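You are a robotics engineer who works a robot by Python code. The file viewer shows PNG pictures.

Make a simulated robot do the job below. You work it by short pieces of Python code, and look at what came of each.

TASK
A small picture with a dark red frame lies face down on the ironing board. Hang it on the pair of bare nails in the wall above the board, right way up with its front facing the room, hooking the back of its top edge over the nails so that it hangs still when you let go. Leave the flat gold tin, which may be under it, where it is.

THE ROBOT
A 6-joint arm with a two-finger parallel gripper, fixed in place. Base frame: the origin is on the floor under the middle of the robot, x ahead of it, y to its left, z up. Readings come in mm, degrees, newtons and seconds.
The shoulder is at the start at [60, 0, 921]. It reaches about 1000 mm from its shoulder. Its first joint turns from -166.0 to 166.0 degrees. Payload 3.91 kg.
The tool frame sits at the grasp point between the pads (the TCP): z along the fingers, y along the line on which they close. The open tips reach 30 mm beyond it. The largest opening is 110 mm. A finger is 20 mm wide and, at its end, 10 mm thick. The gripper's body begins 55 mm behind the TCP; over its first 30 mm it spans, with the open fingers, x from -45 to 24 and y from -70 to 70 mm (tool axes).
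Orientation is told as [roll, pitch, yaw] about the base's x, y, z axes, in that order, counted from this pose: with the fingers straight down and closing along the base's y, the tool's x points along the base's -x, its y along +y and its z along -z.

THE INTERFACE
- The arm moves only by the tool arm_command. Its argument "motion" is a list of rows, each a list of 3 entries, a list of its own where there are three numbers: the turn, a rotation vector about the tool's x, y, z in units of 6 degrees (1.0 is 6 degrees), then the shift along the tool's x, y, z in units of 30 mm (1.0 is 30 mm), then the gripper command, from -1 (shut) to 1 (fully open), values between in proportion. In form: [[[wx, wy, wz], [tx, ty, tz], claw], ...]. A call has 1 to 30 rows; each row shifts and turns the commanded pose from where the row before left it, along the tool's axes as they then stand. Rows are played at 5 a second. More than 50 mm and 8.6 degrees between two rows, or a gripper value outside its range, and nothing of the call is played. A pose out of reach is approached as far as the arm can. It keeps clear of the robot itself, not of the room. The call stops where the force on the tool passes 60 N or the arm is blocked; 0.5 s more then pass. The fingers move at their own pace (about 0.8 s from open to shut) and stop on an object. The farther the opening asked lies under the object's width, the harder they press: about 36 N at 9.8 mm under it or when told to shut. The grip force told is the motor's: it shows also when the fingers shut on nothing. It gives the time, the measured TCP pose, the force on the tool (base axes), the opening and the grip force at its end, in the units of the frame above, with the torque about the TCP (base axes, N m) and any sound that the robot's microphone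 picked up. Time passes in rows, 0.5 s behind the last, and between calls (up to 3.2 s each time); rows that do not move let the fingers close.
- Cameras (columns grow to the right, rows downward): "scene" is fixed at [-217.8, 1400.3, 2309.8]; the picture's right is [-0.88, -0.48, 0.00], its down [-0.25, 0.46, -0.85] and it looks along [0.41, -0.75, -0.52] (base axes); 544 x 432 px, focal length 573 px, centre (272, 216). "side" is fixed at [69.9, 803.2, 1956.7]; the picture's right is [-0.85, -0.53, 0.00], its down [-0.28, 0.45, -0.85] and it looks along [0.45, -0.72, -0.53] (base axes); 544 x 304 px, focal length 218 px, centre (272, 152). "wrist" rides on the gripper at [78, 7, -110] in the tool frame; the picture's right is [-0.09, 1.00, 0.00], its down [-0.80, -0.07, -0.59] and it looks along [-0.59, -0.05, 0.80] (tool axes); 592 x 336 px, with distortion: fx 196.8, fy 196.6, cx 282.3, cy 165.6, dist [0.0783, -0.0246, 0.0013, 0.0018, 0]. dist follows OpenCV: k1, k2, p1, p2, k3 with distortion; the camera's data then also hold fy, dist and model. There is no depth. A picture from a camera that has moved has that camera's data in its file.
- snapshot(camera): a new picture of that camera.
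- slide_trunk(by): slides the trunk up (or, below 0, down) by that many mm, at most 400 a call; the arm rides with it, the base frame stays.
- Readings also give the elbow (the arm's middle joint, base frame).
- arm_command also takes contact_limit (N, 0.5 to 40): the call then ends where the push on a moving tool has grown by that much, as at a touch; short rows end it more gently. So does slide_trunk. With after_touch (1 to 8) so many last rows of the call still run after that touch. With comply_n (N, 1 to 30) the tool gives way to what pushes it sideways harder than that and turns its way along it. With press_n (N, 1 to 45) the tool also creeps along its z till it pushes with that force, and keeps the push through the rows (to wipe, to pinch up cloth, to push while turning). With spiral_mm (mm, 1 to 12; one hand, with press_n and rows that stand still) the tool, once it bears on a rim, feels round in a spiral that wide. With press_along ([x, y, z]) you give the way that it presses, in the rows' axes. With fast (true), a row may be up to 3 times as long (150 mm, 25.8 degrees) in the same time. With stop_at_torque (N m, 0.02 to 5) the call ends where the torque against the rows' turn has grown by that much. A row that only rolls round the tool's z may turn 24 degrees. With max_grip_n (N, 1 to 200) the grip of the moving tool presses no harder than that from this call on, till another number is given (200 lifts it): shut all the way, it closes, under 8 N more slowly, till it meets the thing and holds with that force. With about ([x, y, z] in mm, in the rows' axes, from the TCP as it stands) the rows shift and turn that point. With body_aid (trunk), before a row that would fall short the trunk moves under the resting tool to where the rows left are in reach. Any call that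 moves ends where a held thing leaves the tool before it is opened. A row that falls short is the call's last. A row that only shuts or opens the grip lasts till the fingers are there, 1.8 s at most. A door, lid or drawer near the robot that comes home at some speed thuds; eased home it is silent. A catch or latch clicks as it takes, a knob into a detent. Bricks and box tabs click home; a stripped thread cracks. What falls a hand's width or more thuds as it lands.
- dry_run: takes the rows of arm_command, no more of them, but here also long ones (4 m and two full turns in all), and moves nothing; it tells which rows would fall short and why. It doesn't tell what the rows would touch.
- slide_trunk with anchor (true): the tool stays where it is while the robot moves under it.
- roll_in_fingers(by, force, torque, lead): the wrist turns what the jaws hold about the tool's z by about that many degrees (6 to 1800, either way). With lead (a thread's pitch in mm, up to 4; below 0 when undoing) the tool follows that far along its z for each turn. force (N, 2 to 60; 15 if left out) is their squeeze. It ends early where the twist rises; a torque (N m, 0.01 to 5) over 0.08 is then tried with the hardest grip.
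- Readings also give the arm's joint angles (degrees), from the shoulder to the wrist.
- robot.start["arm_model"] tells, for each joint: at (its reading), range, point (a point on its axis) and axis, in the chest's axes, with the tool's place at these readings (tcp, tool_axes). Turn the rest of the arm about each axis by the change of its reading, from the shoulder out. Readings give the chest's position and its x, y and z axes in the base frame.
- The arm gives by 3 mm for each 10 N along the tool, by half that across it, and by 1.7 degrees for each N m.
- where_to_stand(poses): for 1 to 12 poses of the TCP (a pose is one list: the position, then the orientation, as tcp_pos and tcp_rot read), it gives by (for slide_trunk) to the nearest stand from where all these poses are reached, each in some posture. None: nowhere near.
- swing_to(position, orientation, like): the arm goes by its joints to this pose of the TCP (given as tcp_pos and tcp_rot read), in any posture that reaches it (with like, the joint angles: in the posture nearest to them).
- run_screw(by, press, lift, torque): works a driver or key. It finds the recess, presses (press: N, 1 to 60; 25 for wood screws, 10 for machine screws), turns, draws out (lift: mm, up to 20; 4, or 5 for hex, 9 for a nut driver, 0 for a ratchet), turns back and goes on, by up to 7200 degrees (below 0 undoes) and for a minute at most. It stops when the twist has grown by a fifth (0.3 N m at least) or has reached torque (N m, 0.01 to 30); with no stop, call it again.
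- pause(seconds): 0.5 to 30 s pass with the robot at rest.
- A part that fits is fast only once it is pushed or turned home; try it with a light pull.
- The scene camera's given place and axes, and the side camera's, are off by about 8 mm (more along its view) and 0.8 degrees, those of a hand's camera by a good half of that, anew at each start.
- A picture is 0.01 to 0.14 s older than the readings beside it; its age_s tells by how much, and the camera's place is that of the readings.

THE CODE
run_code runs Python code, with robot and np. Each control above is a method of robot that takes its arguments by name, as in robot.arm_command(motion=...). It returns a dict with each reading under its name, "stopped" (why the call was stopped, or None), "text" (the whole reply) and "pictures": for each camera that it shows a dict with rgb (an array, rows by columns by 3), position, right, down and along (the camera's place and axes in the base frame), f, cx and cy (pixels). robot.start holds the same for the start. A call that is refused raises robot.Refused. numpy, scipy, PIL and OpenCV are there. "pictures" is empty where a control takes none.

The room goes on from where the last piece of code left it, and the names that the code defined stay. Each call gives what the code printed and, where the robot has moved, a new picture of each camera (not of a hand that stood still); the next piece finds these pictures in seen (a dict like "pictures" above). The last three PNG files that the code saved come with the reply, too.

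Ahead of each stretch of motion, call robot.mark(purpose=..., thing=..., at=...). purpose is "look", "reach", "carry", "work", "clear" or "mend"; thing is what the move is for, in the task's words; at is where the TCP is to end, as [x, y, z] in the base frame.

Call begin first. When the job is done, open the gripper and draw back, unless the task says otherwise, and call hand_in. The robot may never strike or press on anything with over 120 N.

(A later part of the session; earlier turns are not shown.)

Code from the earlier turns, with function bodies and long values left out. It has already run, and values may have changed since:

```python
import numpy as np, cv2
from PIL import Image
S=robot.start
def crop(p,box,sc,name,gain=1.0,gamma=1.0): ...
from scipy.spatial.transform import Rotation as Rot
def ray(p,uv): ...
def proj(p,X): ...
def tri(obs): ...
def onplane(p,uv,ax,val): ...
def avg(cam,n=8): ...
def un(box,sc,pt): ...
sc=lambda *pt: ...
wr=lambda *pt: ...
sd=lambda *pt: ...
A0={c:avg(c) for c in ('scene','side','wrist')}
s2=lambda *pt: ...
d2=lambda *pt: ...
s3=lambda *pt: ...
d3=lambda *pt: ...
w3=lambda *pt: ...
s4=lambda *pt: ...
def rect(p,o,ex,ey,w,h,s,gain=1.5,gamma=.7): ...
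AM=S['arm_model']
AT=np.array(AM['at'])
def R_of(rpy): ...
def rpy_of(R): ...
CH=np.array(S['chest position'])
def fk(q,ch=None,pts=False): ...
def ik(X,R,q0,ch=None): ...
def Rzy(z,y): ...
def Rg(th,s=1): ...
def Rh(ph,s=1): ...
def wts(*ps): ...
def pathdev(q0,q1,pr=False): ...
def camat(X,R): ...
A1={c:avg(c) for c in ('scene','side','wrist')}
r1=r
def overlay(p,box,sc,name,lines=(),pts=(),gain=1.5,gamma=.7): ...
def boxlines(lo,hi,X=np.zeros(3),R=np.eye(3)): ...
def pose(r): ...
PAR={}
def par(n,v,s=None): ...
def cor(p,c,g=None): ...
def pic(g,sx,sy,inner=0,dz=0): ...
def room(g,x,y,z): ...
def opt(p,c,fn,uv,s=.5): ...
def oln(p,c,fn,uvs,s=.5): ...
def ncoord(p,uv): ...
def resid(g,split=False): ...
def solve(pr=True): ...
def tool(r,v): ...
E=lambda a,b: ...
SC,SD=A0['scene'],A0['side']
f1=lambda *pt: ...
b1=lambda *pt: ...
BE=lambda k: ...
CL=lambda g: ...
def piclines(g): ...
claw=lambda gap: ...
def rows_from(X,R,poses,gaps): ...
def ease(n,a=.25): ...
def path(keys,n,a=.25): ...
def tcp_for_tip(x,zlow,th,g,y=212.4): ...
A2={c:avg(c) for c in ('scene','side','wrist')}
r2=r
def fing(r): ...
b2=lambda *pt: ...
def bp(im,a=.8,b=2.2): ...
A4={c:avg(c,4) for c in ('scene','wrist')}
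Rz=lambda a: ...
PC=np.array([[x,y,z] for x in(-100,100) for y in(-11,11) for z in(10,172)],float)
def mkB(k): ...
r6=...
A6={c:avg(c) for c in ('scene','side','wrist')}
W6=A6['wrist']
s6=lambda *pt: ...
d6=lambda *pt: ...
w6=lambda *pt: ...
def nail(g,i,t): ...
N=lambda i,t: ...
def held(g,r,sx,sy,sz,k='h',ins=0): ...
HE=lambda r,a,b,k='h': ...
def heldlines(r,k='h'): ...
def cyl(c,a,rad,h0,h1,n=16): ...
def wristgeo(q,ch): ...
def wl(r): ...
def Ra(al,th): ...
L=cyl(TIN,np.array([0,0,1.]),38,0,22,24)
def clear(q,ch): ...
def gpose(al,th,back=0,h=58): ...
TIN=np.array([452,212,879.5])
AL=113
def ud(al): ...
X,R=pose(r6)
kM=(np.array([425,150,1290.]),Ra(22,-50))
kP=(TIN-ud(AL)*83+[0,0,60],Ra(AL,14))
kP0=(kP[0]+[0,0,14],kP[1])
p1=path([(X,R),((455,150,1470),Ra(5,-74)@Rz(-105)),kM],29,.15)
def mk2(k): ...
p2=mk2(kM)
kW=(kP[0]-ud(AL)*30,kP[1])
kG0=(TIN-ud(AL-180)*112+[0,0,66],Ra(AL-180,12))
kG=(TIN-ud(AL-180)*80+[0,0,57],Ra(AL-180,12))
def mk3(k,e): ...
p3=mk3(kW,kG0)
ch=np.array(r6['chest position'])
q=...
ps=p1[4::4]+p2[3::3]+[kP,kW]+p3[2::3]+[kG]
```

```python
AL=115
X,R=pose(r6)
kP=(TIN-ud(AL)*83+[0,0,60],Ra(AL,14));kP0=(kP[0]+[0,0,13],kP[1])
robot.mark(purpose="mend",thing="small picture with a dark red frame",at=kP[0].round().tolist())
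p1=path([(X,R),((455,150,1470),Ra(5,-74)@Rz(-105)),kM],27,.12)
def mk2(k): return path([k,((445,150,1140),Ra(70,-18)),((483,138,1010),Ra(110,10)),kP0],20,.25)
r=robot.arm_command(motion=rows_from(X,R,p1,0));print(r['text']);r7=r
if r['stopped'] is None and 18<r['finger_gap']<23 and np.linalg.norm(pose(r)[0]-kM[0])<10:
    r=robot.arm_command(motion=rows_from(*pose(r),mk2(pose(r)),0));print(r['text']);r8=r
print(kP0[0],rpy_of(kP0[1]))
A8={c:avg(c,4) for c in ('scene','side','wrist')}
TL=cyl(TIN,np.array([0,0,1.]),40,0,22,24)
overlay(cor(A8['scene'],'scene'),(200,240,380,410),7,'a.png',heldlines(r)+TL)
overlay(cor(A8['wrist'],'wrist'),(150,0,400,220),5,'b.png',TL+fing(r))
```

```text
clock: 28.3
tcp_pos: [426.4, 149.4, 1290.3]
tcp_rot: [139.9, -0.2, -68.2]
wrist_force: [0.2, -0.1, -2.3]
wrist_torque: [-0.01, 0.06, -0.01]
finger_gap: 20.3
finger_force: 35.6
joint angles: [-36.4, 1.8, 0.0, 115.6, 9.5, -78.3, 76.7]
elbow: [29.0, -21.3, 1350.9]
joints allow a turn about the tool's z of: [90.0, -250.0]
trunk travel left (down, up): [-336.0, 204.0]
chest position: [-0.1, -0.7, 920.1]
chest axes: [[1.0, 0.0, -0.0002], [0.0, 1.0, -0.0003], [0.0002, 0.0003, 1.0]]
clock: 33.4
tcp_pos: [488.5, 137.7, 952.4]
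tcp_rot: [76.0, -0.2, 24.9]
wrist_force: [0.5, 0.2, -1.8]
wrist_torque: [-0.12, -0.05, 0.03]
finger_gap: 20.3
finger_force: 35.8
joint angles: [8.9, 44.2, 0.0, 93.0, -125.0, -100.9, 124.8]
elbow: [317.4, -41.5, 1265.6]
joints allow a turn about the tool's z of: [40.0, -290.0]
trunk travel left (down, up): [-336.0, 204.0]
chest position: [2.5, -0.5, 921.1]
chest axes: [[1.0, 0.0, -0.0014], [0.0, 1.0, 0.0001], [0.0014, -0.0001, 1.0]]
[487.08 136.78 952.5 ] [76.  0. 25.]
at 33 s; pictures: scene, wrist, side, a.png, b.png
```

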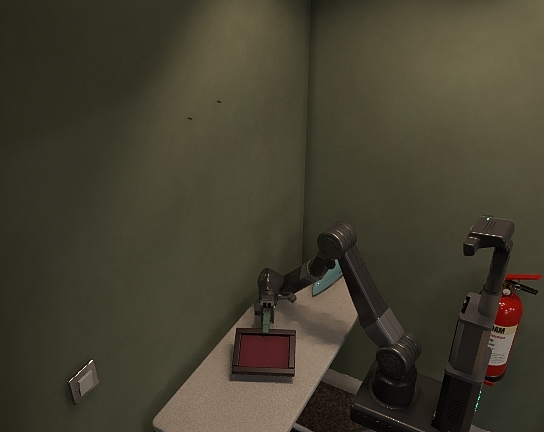

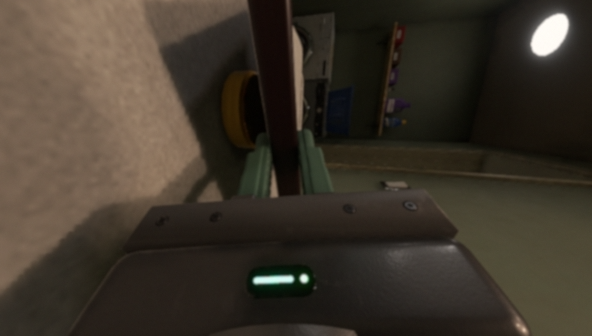

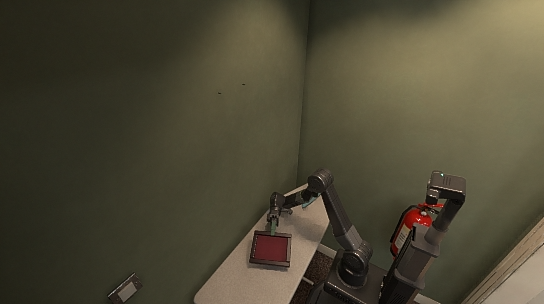

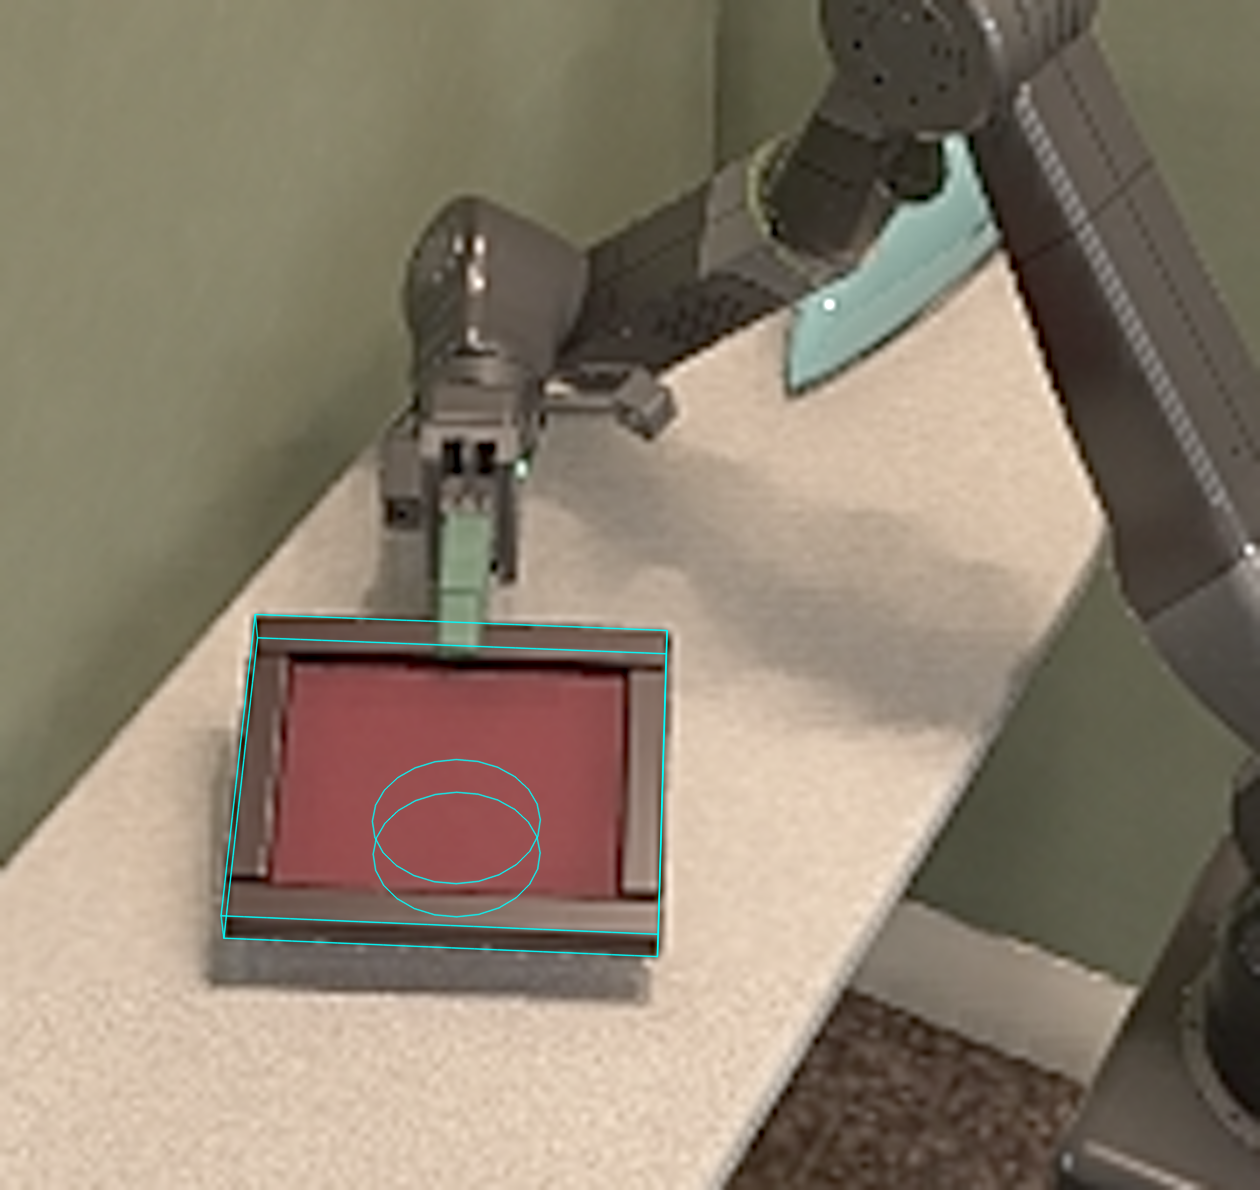

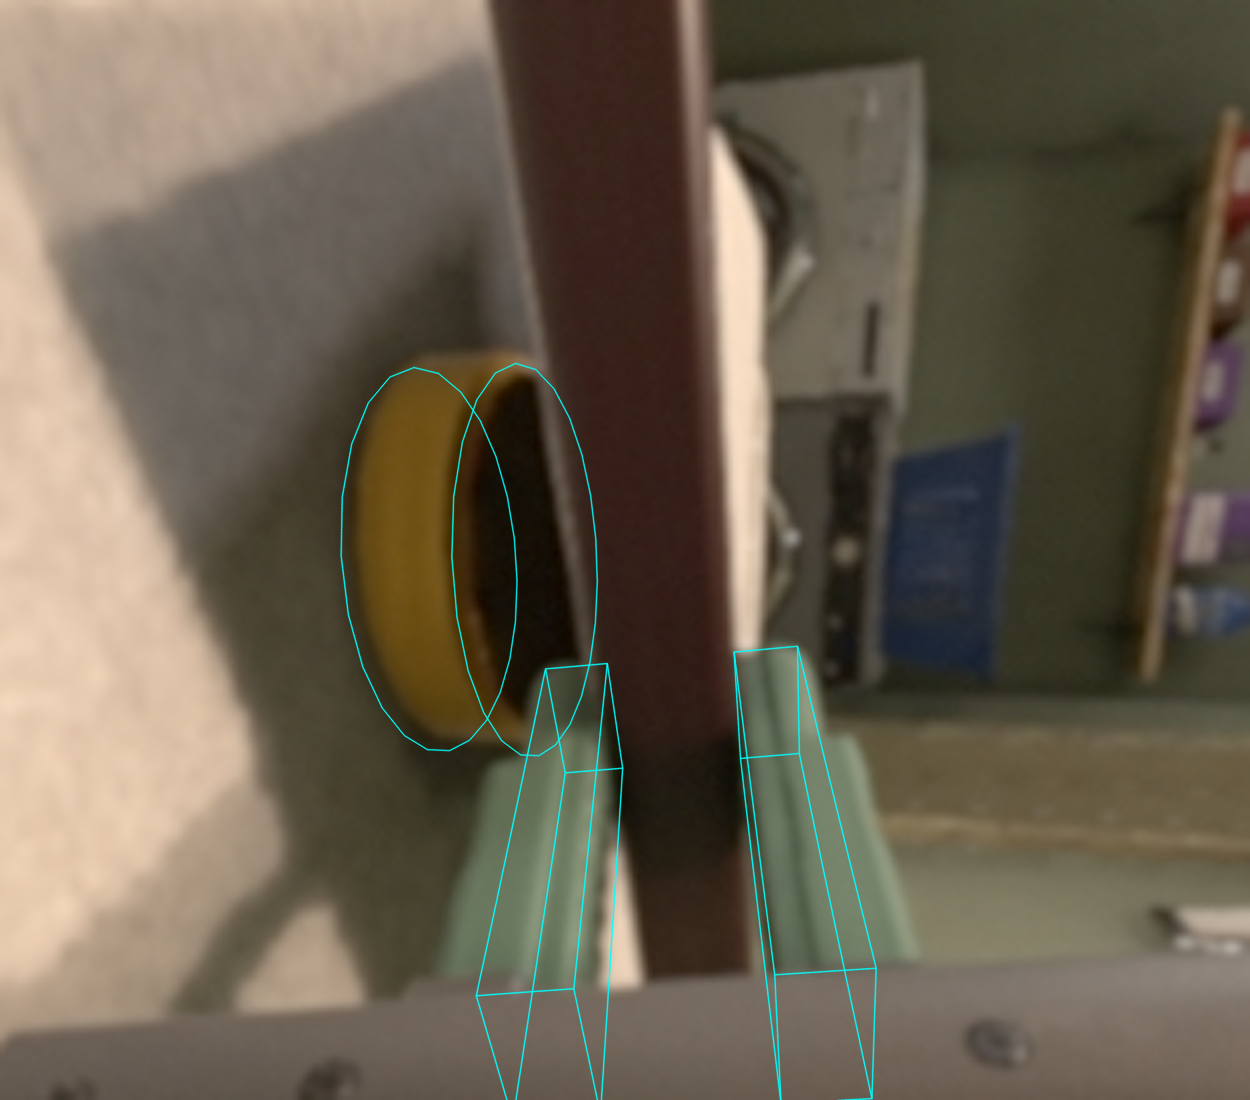

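```python
X,R=pose(r8)
ps=[(X+[-1*t,0,-11.5*t],R) for t in (.35,.7,.9,1)]
r=robot.arm_command(motion=rows_from(X,R,ps,0),contact_limit=2);print(r['text']);r9=r
X,R=pose(r)
g=2*((X[2]+30*R[2,2]-881.5)/R[2,1]-10);print('gap',g)
if X[2]<946:
    gs=[22,32,44,56,67,76,g-3.5,g]
    r=robot.arm_command(motion=rows_from(X,R,[(X+ud(AL)*.2*(i+1),R) for i in range(len(gs))],gs));print(r['text']);r10=r
A10={c:avg(c,4) for c in ('scene','side','wrist')}
overlay(cor(A10['scene'],'scene'),(200,240,380,410),7,'a.png',TL)
overlay(cor(A10['wrist'],'wrist'),(150,0,400,220),5,'b.png',TL+fing(r))
```

```text
clock: 34.5
tcp_pos: [487.1, 137.8, 940.6]
tcp_rot: [76.0, -0.2, 24.9]
wrist_force: [0.3, 0.1, -2.1]
wrist_torque: [-0.15, -0.04, -0.01]
finger_gap: 20.3
finger_force: 35.6
joint angles: [8.9, 45.3, 0.0, 93.5, -125.2, -100.0, 123.5]
elbow: [330.4, -42.9, 1258.4]
joints allow a turn about the tool's z of: [40.0, -290.0]
trunk travel left (down, up): [-336.0, 204.0]
chest position: [2.5, -0.5, 921.1]
chest axes: [[1.0, 0.0, -0.0014], [0.0, 1.0, 0.0001], [0.0014, -0.0001, 1.0]]
gap 86.85959298326691
clock: 37.9
tcp_pos: [486.5, 138.2, 939.3]
tcp_rot: [76.0, -0.2, 25.1]
wrist_force: [0.4, 0.8, -0.6]
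wrist_torque: [-0.02, -0.02, -0.01]
finger_gap: 86.9
finger_force: 0.0
joint angles: [8.8, 45.3, 0.0, 93.6, -125.0, -100.0, 123.4]
elbow: [325.9, -39.7, 1257.1]
joints allow a turn about the tool's z of: [40.0, -290.0]
trunk travel left (down, up): [-336.0, 204.0]
chest position: [2.4, -0.5, 921.1]
chest axes: [[1.0, 0.0, -0.0013], [0.0, 1.0, 0.0001], [0.0013, -0.0001, 1.0]]
at 38 s; pictures: scene, wrist, side, a.png, b.png
```

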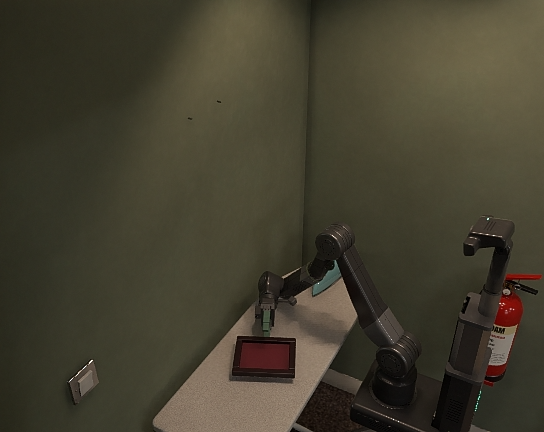

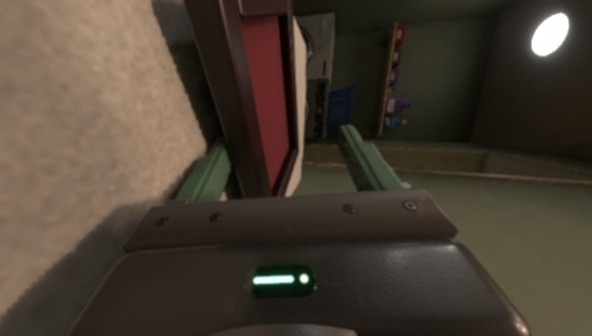

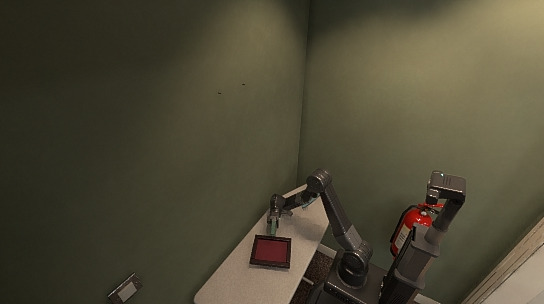

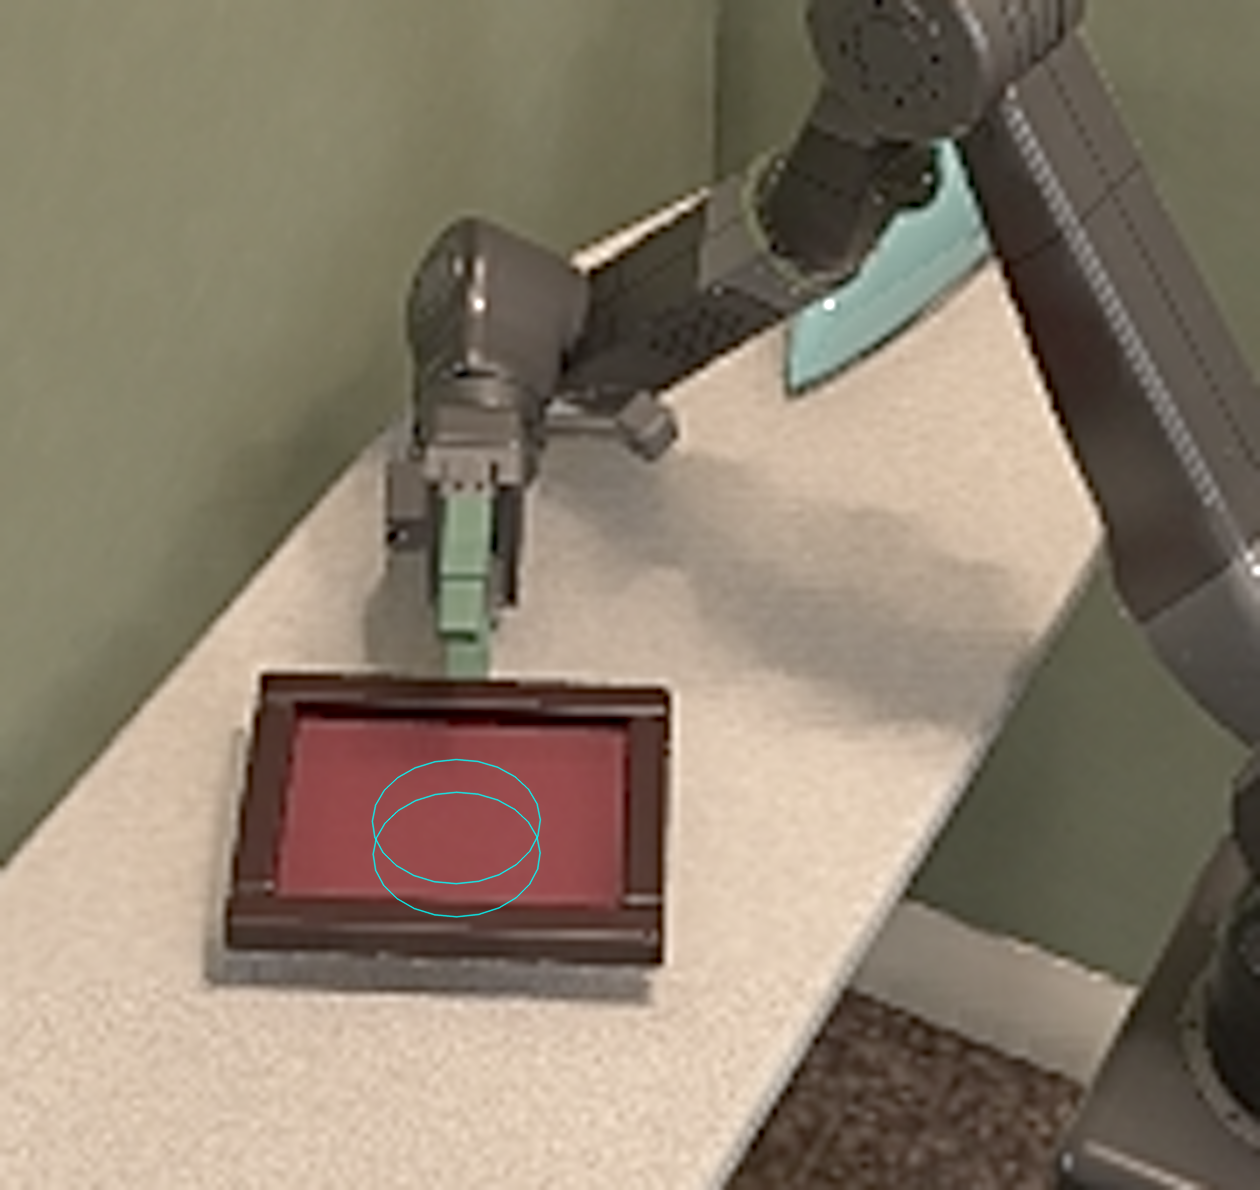

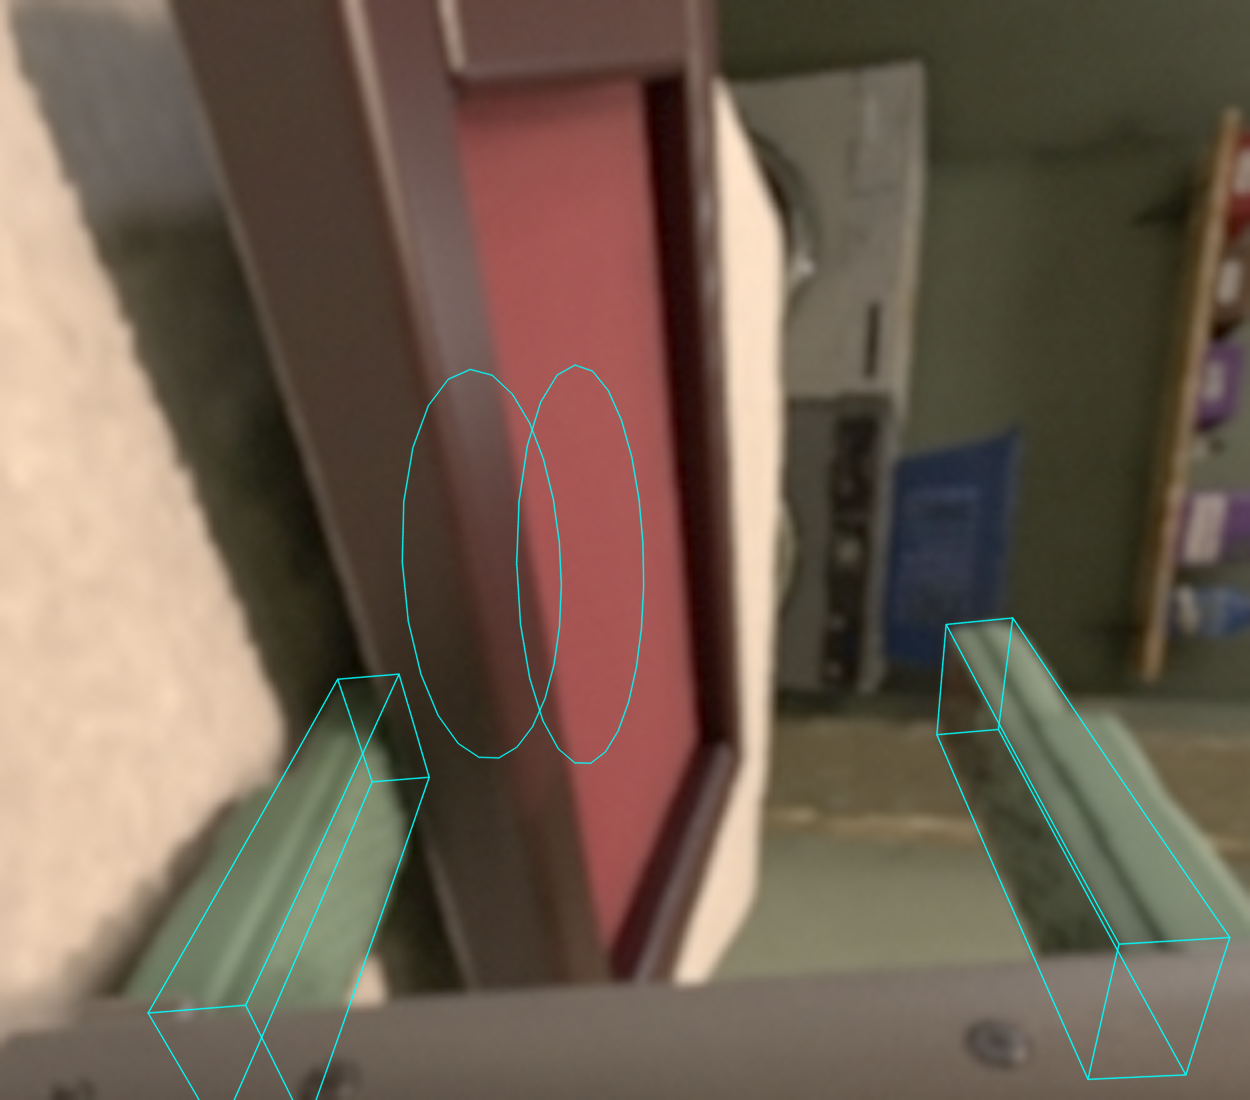

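```python
for n,v,s in [('qx',451,None),('qy',214,None),('qyaw',115,None),('qdz',0,1)]: par(n,v,s)
def g2(g): return dict(g,px=g['qx'],py=g['qy'],pyaw=g['qyaw'],pz=g['pz']+g['qdz'])
E2=lambda a,b:(lambda g:(pic(g2(g),*a),pic(g2(g),*b)))
W10=A10['wrist'];b10=lambda *pt:un((150,0),5,pt);s10=lambda *pt:un((200,240),7,pt)
oln(W10,'wrist',E2((-1,-1,0,'T'),(-1,1,0,'T')),[b10(172,20),b10(288,400),b10(462,980)])
oln(W10,'wrist',E2((-1,-1),(-1,1)),[b10(353,20),b10(400,220)],.8)
oln(W10,'wrist',E2((-1,-1,1),(-1,1,1)),[b10(462,150),b10(604,950)],.8)
oln(W10,'wrist',E2((1,-1,1,'D'),(1,1,1,'D')),[b10(644,110),b10(696,720)])
oln(W10,'wrist',E2((1,-1),(1,1)),[b10(717,120),b10(741,720)])
oln(W10,'wrist',E2((-1,1,1),(1,1,1)),[b10(480,92),b10(670,78)],1.5)
oln(W10,'wrist',E2((-1,-1),(1,-1)),[b10(732,800),b10(677,965)])
S10=A10['scene']
oln(S10,'scene',E2((-1,-1),(-1,1)),[s10(290,674),s10(640,687)])
oln(S10,'scene',E2((1,-1,0,'T'),(1,1,0,'T')),[s10(260,948),s10(630,965)])
oln(S10,'scene',E2((-1,-1),(1,-1)),[s10(256,700),s10(228,900)])
oln(S10,'scene',E2((-1,1),(1,1)),[s10(671,715),s10(665,920)])
solve()
def rest_tip(d,zlow,th,g,al=None):
    # lower finger's outer tip corner, d mm inside the picture's bottom edge
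    a=PAR['qyaw']-180;al=a if al is None else al
    e=np.array([PAR['qx'],PAR['qy'],zlow])+ud(a)*(d-PAR['H']/2);R=Ra(al,th)
    return e-R@np.array([0,-(g/2+10),30]),R
X,R=pose(r10)
kG0=rest_tip(-12,891,12,80,-63);kG=rest_tip(20.5,881,12,80,-63)
def mk3(k,e): return path([k,(k[0]+[0,0,55]-ud(AL)*3,Ra(AL-4,13)),((430,200,1030),Ra(25,-6)),(e[0]+[0,0,48],Ra(-58,11)),e],30,.08)
pW=[(X-ud(AL)*d+[0,0,h],R) for d,h in [(4,0),(13,.3),(23,1),(30,4),(33,12)]]
p3=mk3(pW[-1],kG0)
q=np.array(r10['joint angles']);ch=np.array(r10['chest position'])
for i,(Y,Q) in enumerate(pW+p3+[kG]):
    qn,e=ik(Y,Q,q,ch);tip=Y+Q@[0,-53,30];tl=Rz(-PAR['qyaw'])@(tip-[PAR['qx'],PAR['qy'],0]);bod=Y+Q@[0,-58,-55]
    print(i,Y.round(),qn.round(),'dq',np.abs(qn-q).max().round(),'clr',np.round(clear(qn,ch)),'tip',tl.round(),bod[2].round())
    q=qn
rw=rows_from(*pW[-1],p3,0);print(max(np.linalg.norm(w[0])*6 for w in rw),max(np.linalg.norm(w[1])*30 for w in rw))
print(robot.dry_run(motion=rows_from(X,R,pW[-1:]+p3[2:]+[kG],80))['text'])
```

```text
scenet0 -0.70±4.09; scener0 -0.44±0.14; scenet1 1.02±4.54; scener1 0.30±0.13; scenet2 -5.61±3.89; scener2 0.18±0.08; sidet0 -2.09±3.34; sider0 -0.16±0.20; sidet1 1.12±3.76; sider1 -0.19±0.19; sidet2 0.74±3.06; sider2 -0.01±0.11; wristt0 -1.11±0.32; wristr0 -0.26±0.13; wristt1 -0.67±0.51; wristr1 -0.29±0.05; wristt2 -3.88±0.57; wristr2 0.37±0.07; px 451.53±0.70; py 211.91±0.54; pz 915.19±0.44; pyaw 0.13±0.15; H 161.40±0.58; W 199.65±0.61; T 18.45±0.26; B 19.22±0.37; D 10.87±0.38; bz 878.51±1.09; bx0 259.51±2.13; bx1 637.84±1.70; ryaw 0.01±0.17; wx 680.02±1.00; cy -552.30±7.51; ix 451.00±2.80; iy -163.41±2.53; iz 889.20±5.19; ny1 79.61±0.59; ny2 223.20±0.94; nz 1709.36±1.58; ndz -0.18±0.45; nL 13.20±1.19; nup 1.21±1.88; hx -0.90±1.59; hz 88.59±1.39; ha 0.44±0.40;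 hb -0.19±0.71; TT 20.53±0.87; qx 451.91±0.63; qy 212.49±0.81; qyaw 114.64±0.30; qdz 0.48±0.39
rms 0.5867540522234634
0 wrist p [218.5  146.62] [ 2.11 -0.07]
0 [488. 135. 939.] [   9.   46.    0.   93. -126. -100.  123.] dq 1.0 clr [  26.   46. -125.] tip [-70.  -1. 881.] 896.0
1 [492. 126. 940.] [  10.   46.    0.   92. -126. -101.  123.] dq 1.0 clr [  26.   42. -133.] tip [-79.  -1. 881.] 897.0
2 [496. 117. 940.] [  11.   46.    0.   91. -127. -102.  124.] dq 1.0 clr [  27.   38. -142.] tip [-89.  -1. 882.] 897.0
3 [499. 111. 943.] [  12.   46.    0.   90. -127. -103.  124.] dq 1.0 clr [  29.   35. -148.] tip [-96.  -1. 885.] 900.0
4 [500. 108. 951.] [  12.   46.    0.   90. -127. -104.  125.] dq 1.0 clr [  37.   34. -151.] tip [-99.  -1. 893.] 908.0
5 [501. 107. 966.] [  12.   44.    0.   90. -126. -104.  126.] dq 2.0 clr [  49.   36. -152.] tip [-99.  -1. 908.] 923.0
6 [ 502.  106. 1002.] [  13.   41.    0.   90. -124. -106.  131.] dq 4.0 clr [  80.   43. -155.] tip [-101.   -2.  944.] 958.0
7 [ 501.  106. 1010.] [  13.   39.    0.   92. -121. -104.  131.] dq 3.0 clr [  83.   54. -156.] tip [-99.  -2. 951.] 965.0
8 [ 499.  109. 1013.] [  14.   38.    0.   95. -118. -102.  131.] dq 3.0 clr [  83.   70. -154.] tip [-95.  -3. 956.] 967.0
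9 [ 495.  113. 1017.] [  14.   36.    0.   99. -113.  -99.  130.] dq 4.0 clr [  81.   91. -148.] tip [-89.  -4. 960.] 969.0
10 [ 490.  118. 1020.] [  13.   34.    0.  104. -108.  -95.  129.] dq 5.0 clr [  79.  115. -139.] tip [-81.  -4. 963.] 970.0
11 [ 483.  125. 1022.] [  13.   32.    0.  109. -102.  -92.  126.] dq 6.0 clr [  76.  143. -124.] tip [-72.  -5. 966.] 971.0
12 [ 477.  133. 1024.] [ 11.  29.   0. 115. -94. -88. 123.] dq 8.0 clr [  73.  173. -114.] tip [-62.  -6. 969.] 971.0
13 [ 469.  141. 1026.] [  8.  27.   0. 120. -85. -84. 120.] dq 9.0 clr [  70.  205. -106.] tip [-52.  -6. 972.] 970.0
14 [ 462.  151. 1027.] [  4.  24.   0. 126. -73. -80. 115.] dq 12.0 clr [ 68. 237. -93.] tip [-42.  -7. 974.] 970.0
15 [ 454.  160. 1028.] [ -3.  22.   0. 130. -59. -77. 110.] dq 15.0 clr [ 68. 268. -75.] tip [-33.  -8. 976.] 969.0
16 [ 447.  170. 1029.] [-13.  20.   0. 134. -41. -73. 104.] dq 18.0 clr [ 71. 298. -52.] tip [-24.  -8. 978.] 968.0
17 [ 441.  179. 1030.] [-24.  18.   0. 135. -21. -69.  97.] dq 20.0 clr [ 77. 325. -24.] tip [-16.  -9. 979.] 967.0
18 [ 435.  189. 1030.] [-36.  17.   0. 134.  -0. -66.  89.] dq 21.0 clr [ 88. 350.   8.] tip [ -9.  -9. 980.] 967.0
19 [ 431.  197. 1030.] [-45.  16.   0. 131.  19. -64.  79.] dq 19.0 clr [ 80. 371.  42.] tip [ -4. -10. 980.] 967.0
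20 [ 428.  206. 1030.] [-52.  16.   0. 127.  36. -65.  70.] dq 17.0 clr [ 74. 389.  77.] tip [  1. -11. 980.] 967.0
21 [ 425.  216. 1030.] [-57.  16.   0. 122.  50. -67.  61.] dq 14.0 clr [ 72. 404. 113.] tip [  7. -11. 980.] 967.0
22 [ 422.  226. 1029.] [-60.  18.   0. 117.  62. -70.  54.] dq 12.0 clr [ 73. 416. 151.] tip [ 15. -11. 978.] 967.0
23 [ 419.  238. 1028.] [-63.  20.   0. 112.  72. -74.  48.] dq 10.0 clr [ 77. 422. 190.] tip [ 24. -11. 976.] 967.0
24 [ 417.  250. 1026.] [-64.  23.   0. 106.  80. -79.  43.] dq 8.0 clr [ 81. 413. 229.] tip [ 33. -10. 974.] 968.0
25 [ 414.  262. 1024.] [-65.  25.   0. 101.  87. -84.  39.] dq 7.0 clr [ 86. 402. 266.] tip [ 43. -10. 971.] 967.0
26 [ 412.  274. 1022.] [-65.  28.   0.  95.  92. -89.  36.] dq 6.0 clr [ 91. 390. 302.] tip [ 53.  -9. 968.] 967.0
27 [ 410.  285. 1019.] [-65.  31.   0.  90.  97. -93.  33.] dq 5.0 clr [ 94. 376. 335.] tip [ 63.  -8. 964.] 965.0
28 [ 408.  294. 1015.] [-65.  33.   0.  85. 101. -98.  31.] dq 5.0 clr [ 97. 361. 364.] tip [ 72.  -7. 959.] 963.0
29 [ 407.  302. 1011.] [ -64.   36.    0.   81.  105. -102.   30.] dq 4.0 clr [ 98. 345. 390.] tip [ 80.  -6. 955.] 961.0
30 [ 406.  308. 1006.] [ -63.   38.    0.   77.  108. -106.   30.] dq 4.0 clr [ 98. 329. 410.] tip [ 86.  -4. 949.] 957.0
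31 [ 405.  312. 1000.] [ -62.   40.    0.   73.  111. -109.   30.] dq 3.0 clr [ 96. 314. 426.] tip [ 91.  -3. 943.] 953.0
32 [405. 314. 993.] [ -61.   42.    0.   71.  113. -112.   30.] dq 3.0 clr [ 93. 299. 438.] tip [ 93.  -2. 936.] 947.0
33 [405. 314. 961.] [ -60.   46.    0.   70.  116. -112.   35.] dq 4.0 clr [ 62. 285. 444.] tip [ 93.  -0. 903.] 916.0
34 [405. 314. 946.] [ -60.   47.    0.   70.  118. -112.   36.] dq 2.0 clr [ 47. 279. 446.] tip [ 93.   0. 888.] 901.0
35 [418. 284. 936.] [ -57.   46.    0.   74.  117. -108.   38.] dq 4.0 clr [ 37. 264. 416.] tip [ 61.   0. 878.] 891.0
8.104348798855895 35.86729269235557
every row is in reach
at 38 s; pictures: scene, wrist, side
```

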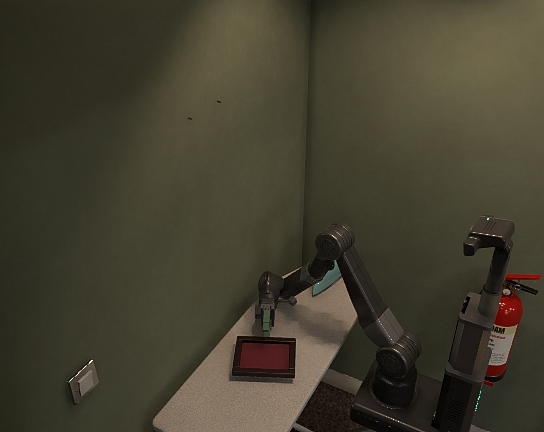

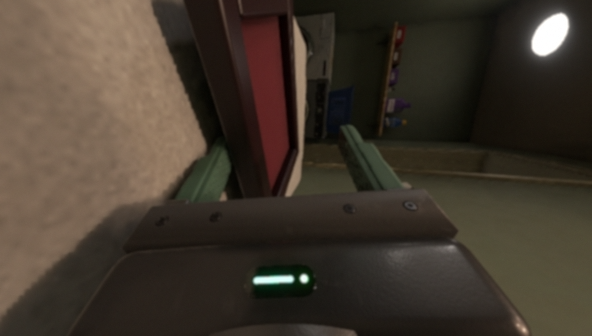

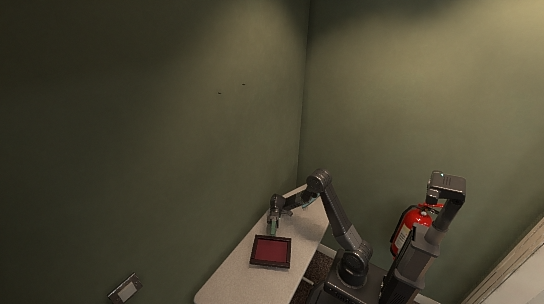

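```python
X,R=pose(r10)
pW=[(X-ud(AL)*d+[0,0,h],Rz(-a)@R) for d,h,a in [(4,0,0),(13,.3,0),(23,1,0),(30,4,0),(33,14,0),(34,34,1.5),(32,55,6),(27,66,12)]]
kG0=rest_tip(-14,890,12,80,-64)
def mk3(k,e):
    up=(e[0]+[0,0,60],e[1])
    ps=path([k,((430,205,1025),Ra(20,-4)),up],26,.13)+[up]*4
    dz=np.r_[np.zeros(22),ease(8,.5)]*60
    return [(Y-[0,0,d],Q) for (Y,Q),d in zip(ps,dz)]
p3=mk3(pW[-1],kG0)
rw=rows_from(X,R,pW+p3,0);mr=max(np.linalg.norm(w[0])*6 for w in rw);print(mr)
ok=mr<8.55
for Y,Q in pW[4:]+p3:
    tl=Rz(-PAR['qyaw'])@(Y+Q@[0,-53,30]-[PAR['qx'],PAR['qy'],0])
    if abs(tl[0])<91 and tl[2]<935: ok=False;print('close',tl)
assert ok
robot.mark(purpose="mend",thing="small picture with a dark red frame",at=kG[0].round().tolist())
r=robot.arm_command(motion=rows_from(X,R,pW,86.86));print(r['text'])
if r['stopped'] is None:
    r=robot.arm_command(motion=rows_from(*pose(r),mk3(pose(r),kG0),80));print(r['text'])
r11=r;print(kG0[0],rpy_of(kG0[1]))
A11={c:avg(c,4) for c in ('scene','side','wrist')}
overlay(cor(A11['scene'],'scene'),(200,300,350,432),8,'a.png',piclines(g2(PAR))[:16:4]+fing(r))
overlay(cor(A11['wrist'],'wrist'),(150,0,400,220),6,'b.png',piclines(g2(PAR))[:16]+fing(r))
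```

```text
7.283297101480013
clock: 40.0
tcp_pos: [498.8, 113.3, 1006.6]
tcp_rot: [75.9, 0.1, 12.8]
wrist_force: [0.5, -0.1, -0.2]
wrist_torque: [-0.01, -0.02, -0.02]
finger_gap: 86.9
finger_force: 0.0
joint angles: [13.0, 36.8, 0.0, 95.9, -118.2, -98.5, 131.9]
elbow: [271.1, -48.6, 1294.0]
joints allow a turn about the tool's z of: [40.0, -300.0]
trunk travel left (down, up): [-336.0, 204.0]
chest position: [2.2, -0.6, 921.1]
chest axes: [[1.0, 0.0, -0.0011], [0.0, 1.0, 0.0003], [0.0011, -0.0003, 1.0]]
clock: 46.9
tcp_pos: [400.9, 316.2, 944.5]
tcp_rot: [78.0, 0.5, -153.6]
wrist_force: [-0.2, 0.1, 0.0]
wrist_torque: [-0.01, -0.02, 0.0]
finger_gap: 79.8
finger_force: 0.0
joint angles: [-59.8, 47.4, 0.0, 69.9, 117.9, -112.4, 37.1]
elbow: [202.1, 244.9, 1249.8]
joints allow a turn about the tool's z of: [130.0, -200.0]
trunk travel left (down, up): [-336.0, 204.0]
chest position: [-0.2, 1.7, 921.8]
chest axes: [[1.0, 0.0, -0.0006], [0.0, 1.0, -0.0017], [0.0006, 0.0017, 1.0]]
[404.12 315.6  945.14] [  78.   -0. -154.]
at 47 s; pictures: scene, wrist, side, a.png, b.png
```

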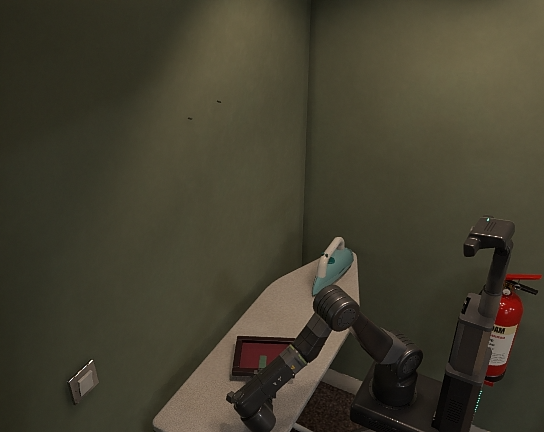

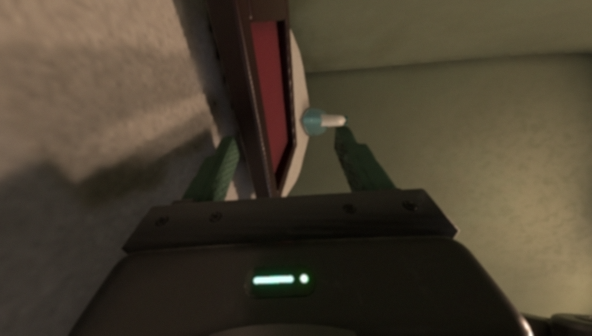

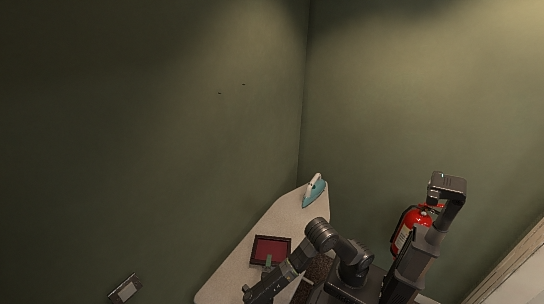

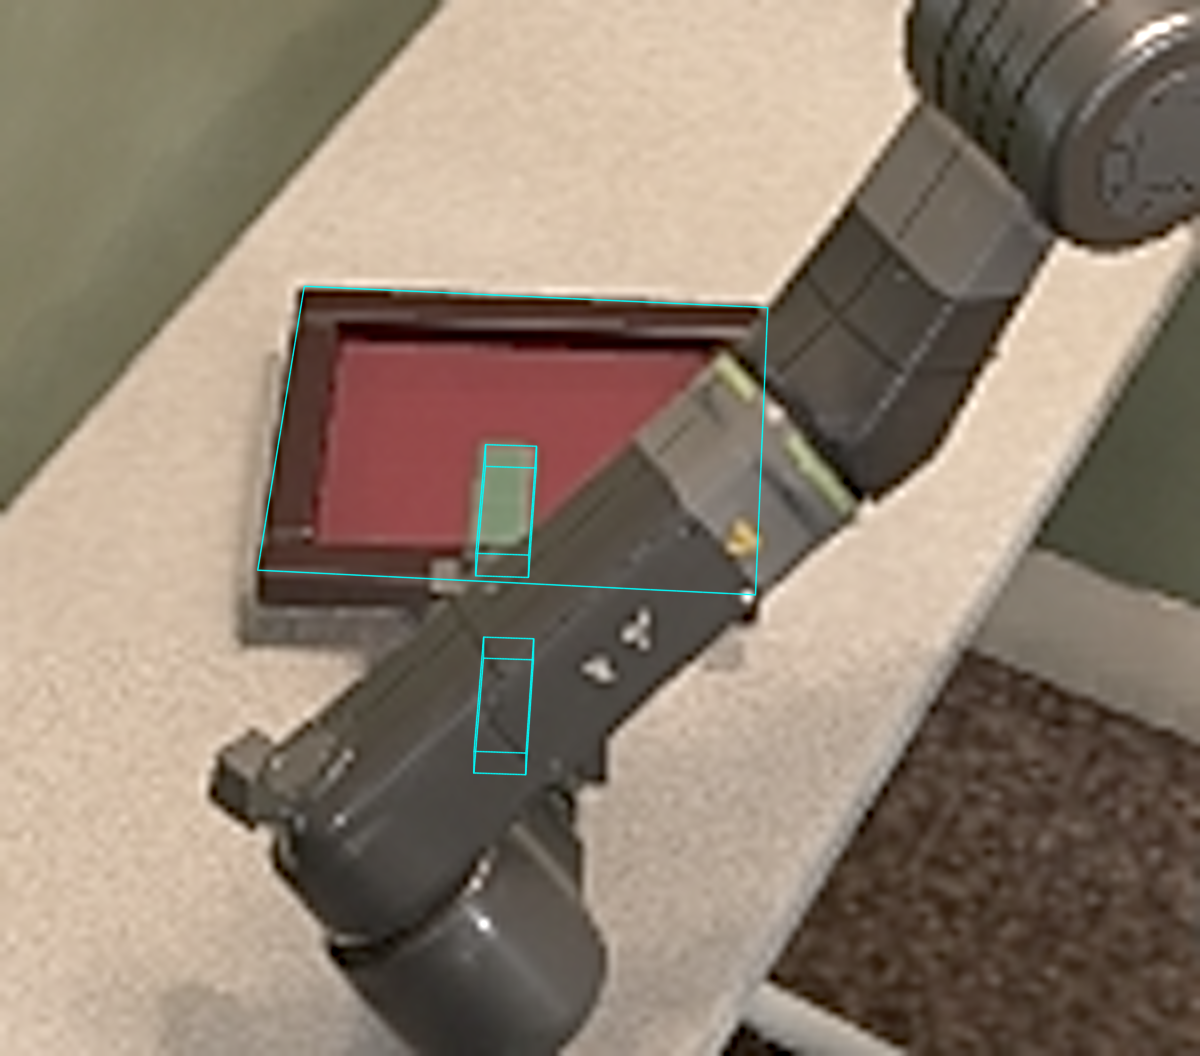

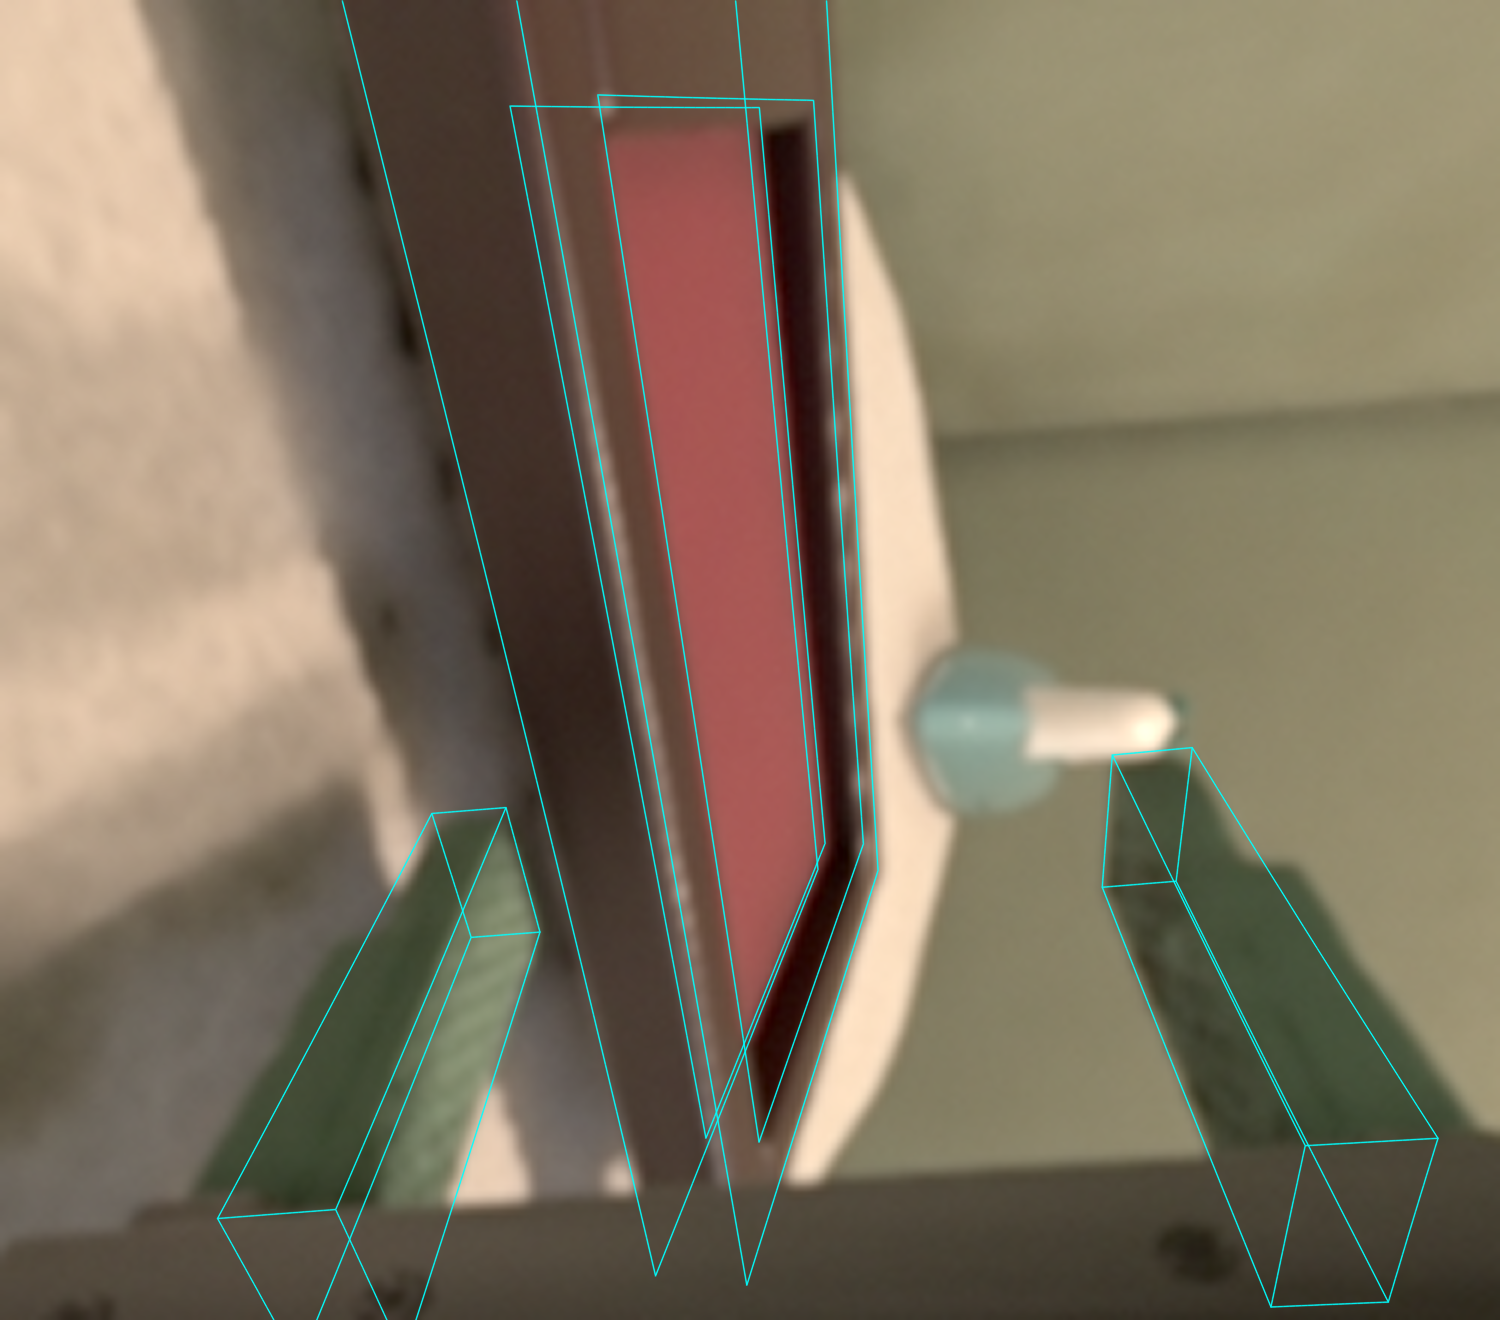

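```python
X,R=pose(r11)
ds=[(-12.5,886),(-10,883),(-6,881.5),(-1,881.2),(4,881.2),(9,881.2),(14,881.2),(18,881.2),(20.5,881.2)]
ps=[]
for i,(d,z) in enumerate(ds):
    Y,Q=rest_tip(d,z,12,80,-63.6-1.7*min(1,(i+1)/6));ps.append((Y+Q[:,0]*((X-Y)@Q[:,0])*max(0,1-(i+1)/4),Q))
robot.mark(purpose="reach",thing="bottom edge of the small picture",at=ps[-1][0].round().tolist())
r=robot.arm_command(motion=rows_from(X,R,ps,80),contact_limit=3);print(r['text']);print(ps[-1][0]);r12=r
A12={'wrist':avg('wrist',4)}
overlay(cor(A12['wrist'],'wrist'),(130,0,400,220),5,'a.png',piclines(g2(PAR))[:16]+fing(r))
if r['stopped'] is None and np.linalg.norm(pose(r)[0]-ps[-1][0])<3:
    X,R=pose(r);gs=[70,59,48,38,29,20,0,0]
    r=robot.arm_command(motion=rows_from(X,R,[(X+np.array([0,0,4.])*min(1,(i+1)/5),R) for i in range(len(gs))],gs));print(r['text']);r13=r
    A13={c:avg(c,4) for c in ('scene','wrist')}
    overlay(cor(A13['wrist'],'wrist'),(170,0,400,220),5,'b.png',fing(r)+TL)
```

```text
clock: 49.2
tcp_pos: [420.1, 283.8, 935.3]
tcp_rot: [78.2, -0.3, -155.5]
wrist_force: [-0.6, -0.4, 0.2]
wrist_torque: [0.0, 0.04, 0.03]
finger_gap: 79.8
finger_force: 0.0
joint angles: [-56.1, 47.1, 0.0, 72.7, 117.5, -110.0, 37.9]
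elbow: [216.6, 233.9, 1248.4]
joints allow a turn about the tool's z of: [130.0, -210.0]
trunk travel left (down, up): [-336.0, 204.0]
chest position: [-0.1, 1.7, 921.8]
chest axes: [[1.0, 0.0, -0.0007], [0.0, 1.0, -0.0016], [0.0007, 0.0016, 1.0]]
[418.89 284.43 936.34]
clock: 52.6
tcp_pos: [420.3, 284.6, 940.0]
tcp_rot: [77.8, -0.5, -155.4]
wrist_force: [0.3, -0.3, -0.4]
mean force: [-0.04, -0.08, 0.07]
wrist_torque: [0.14, 0.03, 0.05]
finger_gap: 20.6
finger_force: 36.2
joint angles: [-56.1, 46.6, 0.0, 72.5, 117.6, -110.2, 37.2]
elbow: [216.9, 231.3, 1252.8]
joints allow a turn about the tool's z of: [130.0, -210.0]
trunk travel left (down, up): [-336.0, 204.0]
chest position: [0.0, 1.7, 921.8]
chest axes: [[1.0, 0.0, -0.0007], [0.0, 1.0, -0.0017], [0.0007, 0.0017, 1.0]]
at 53 s; pictures: scene, wrist, side, a.png, b.png
```

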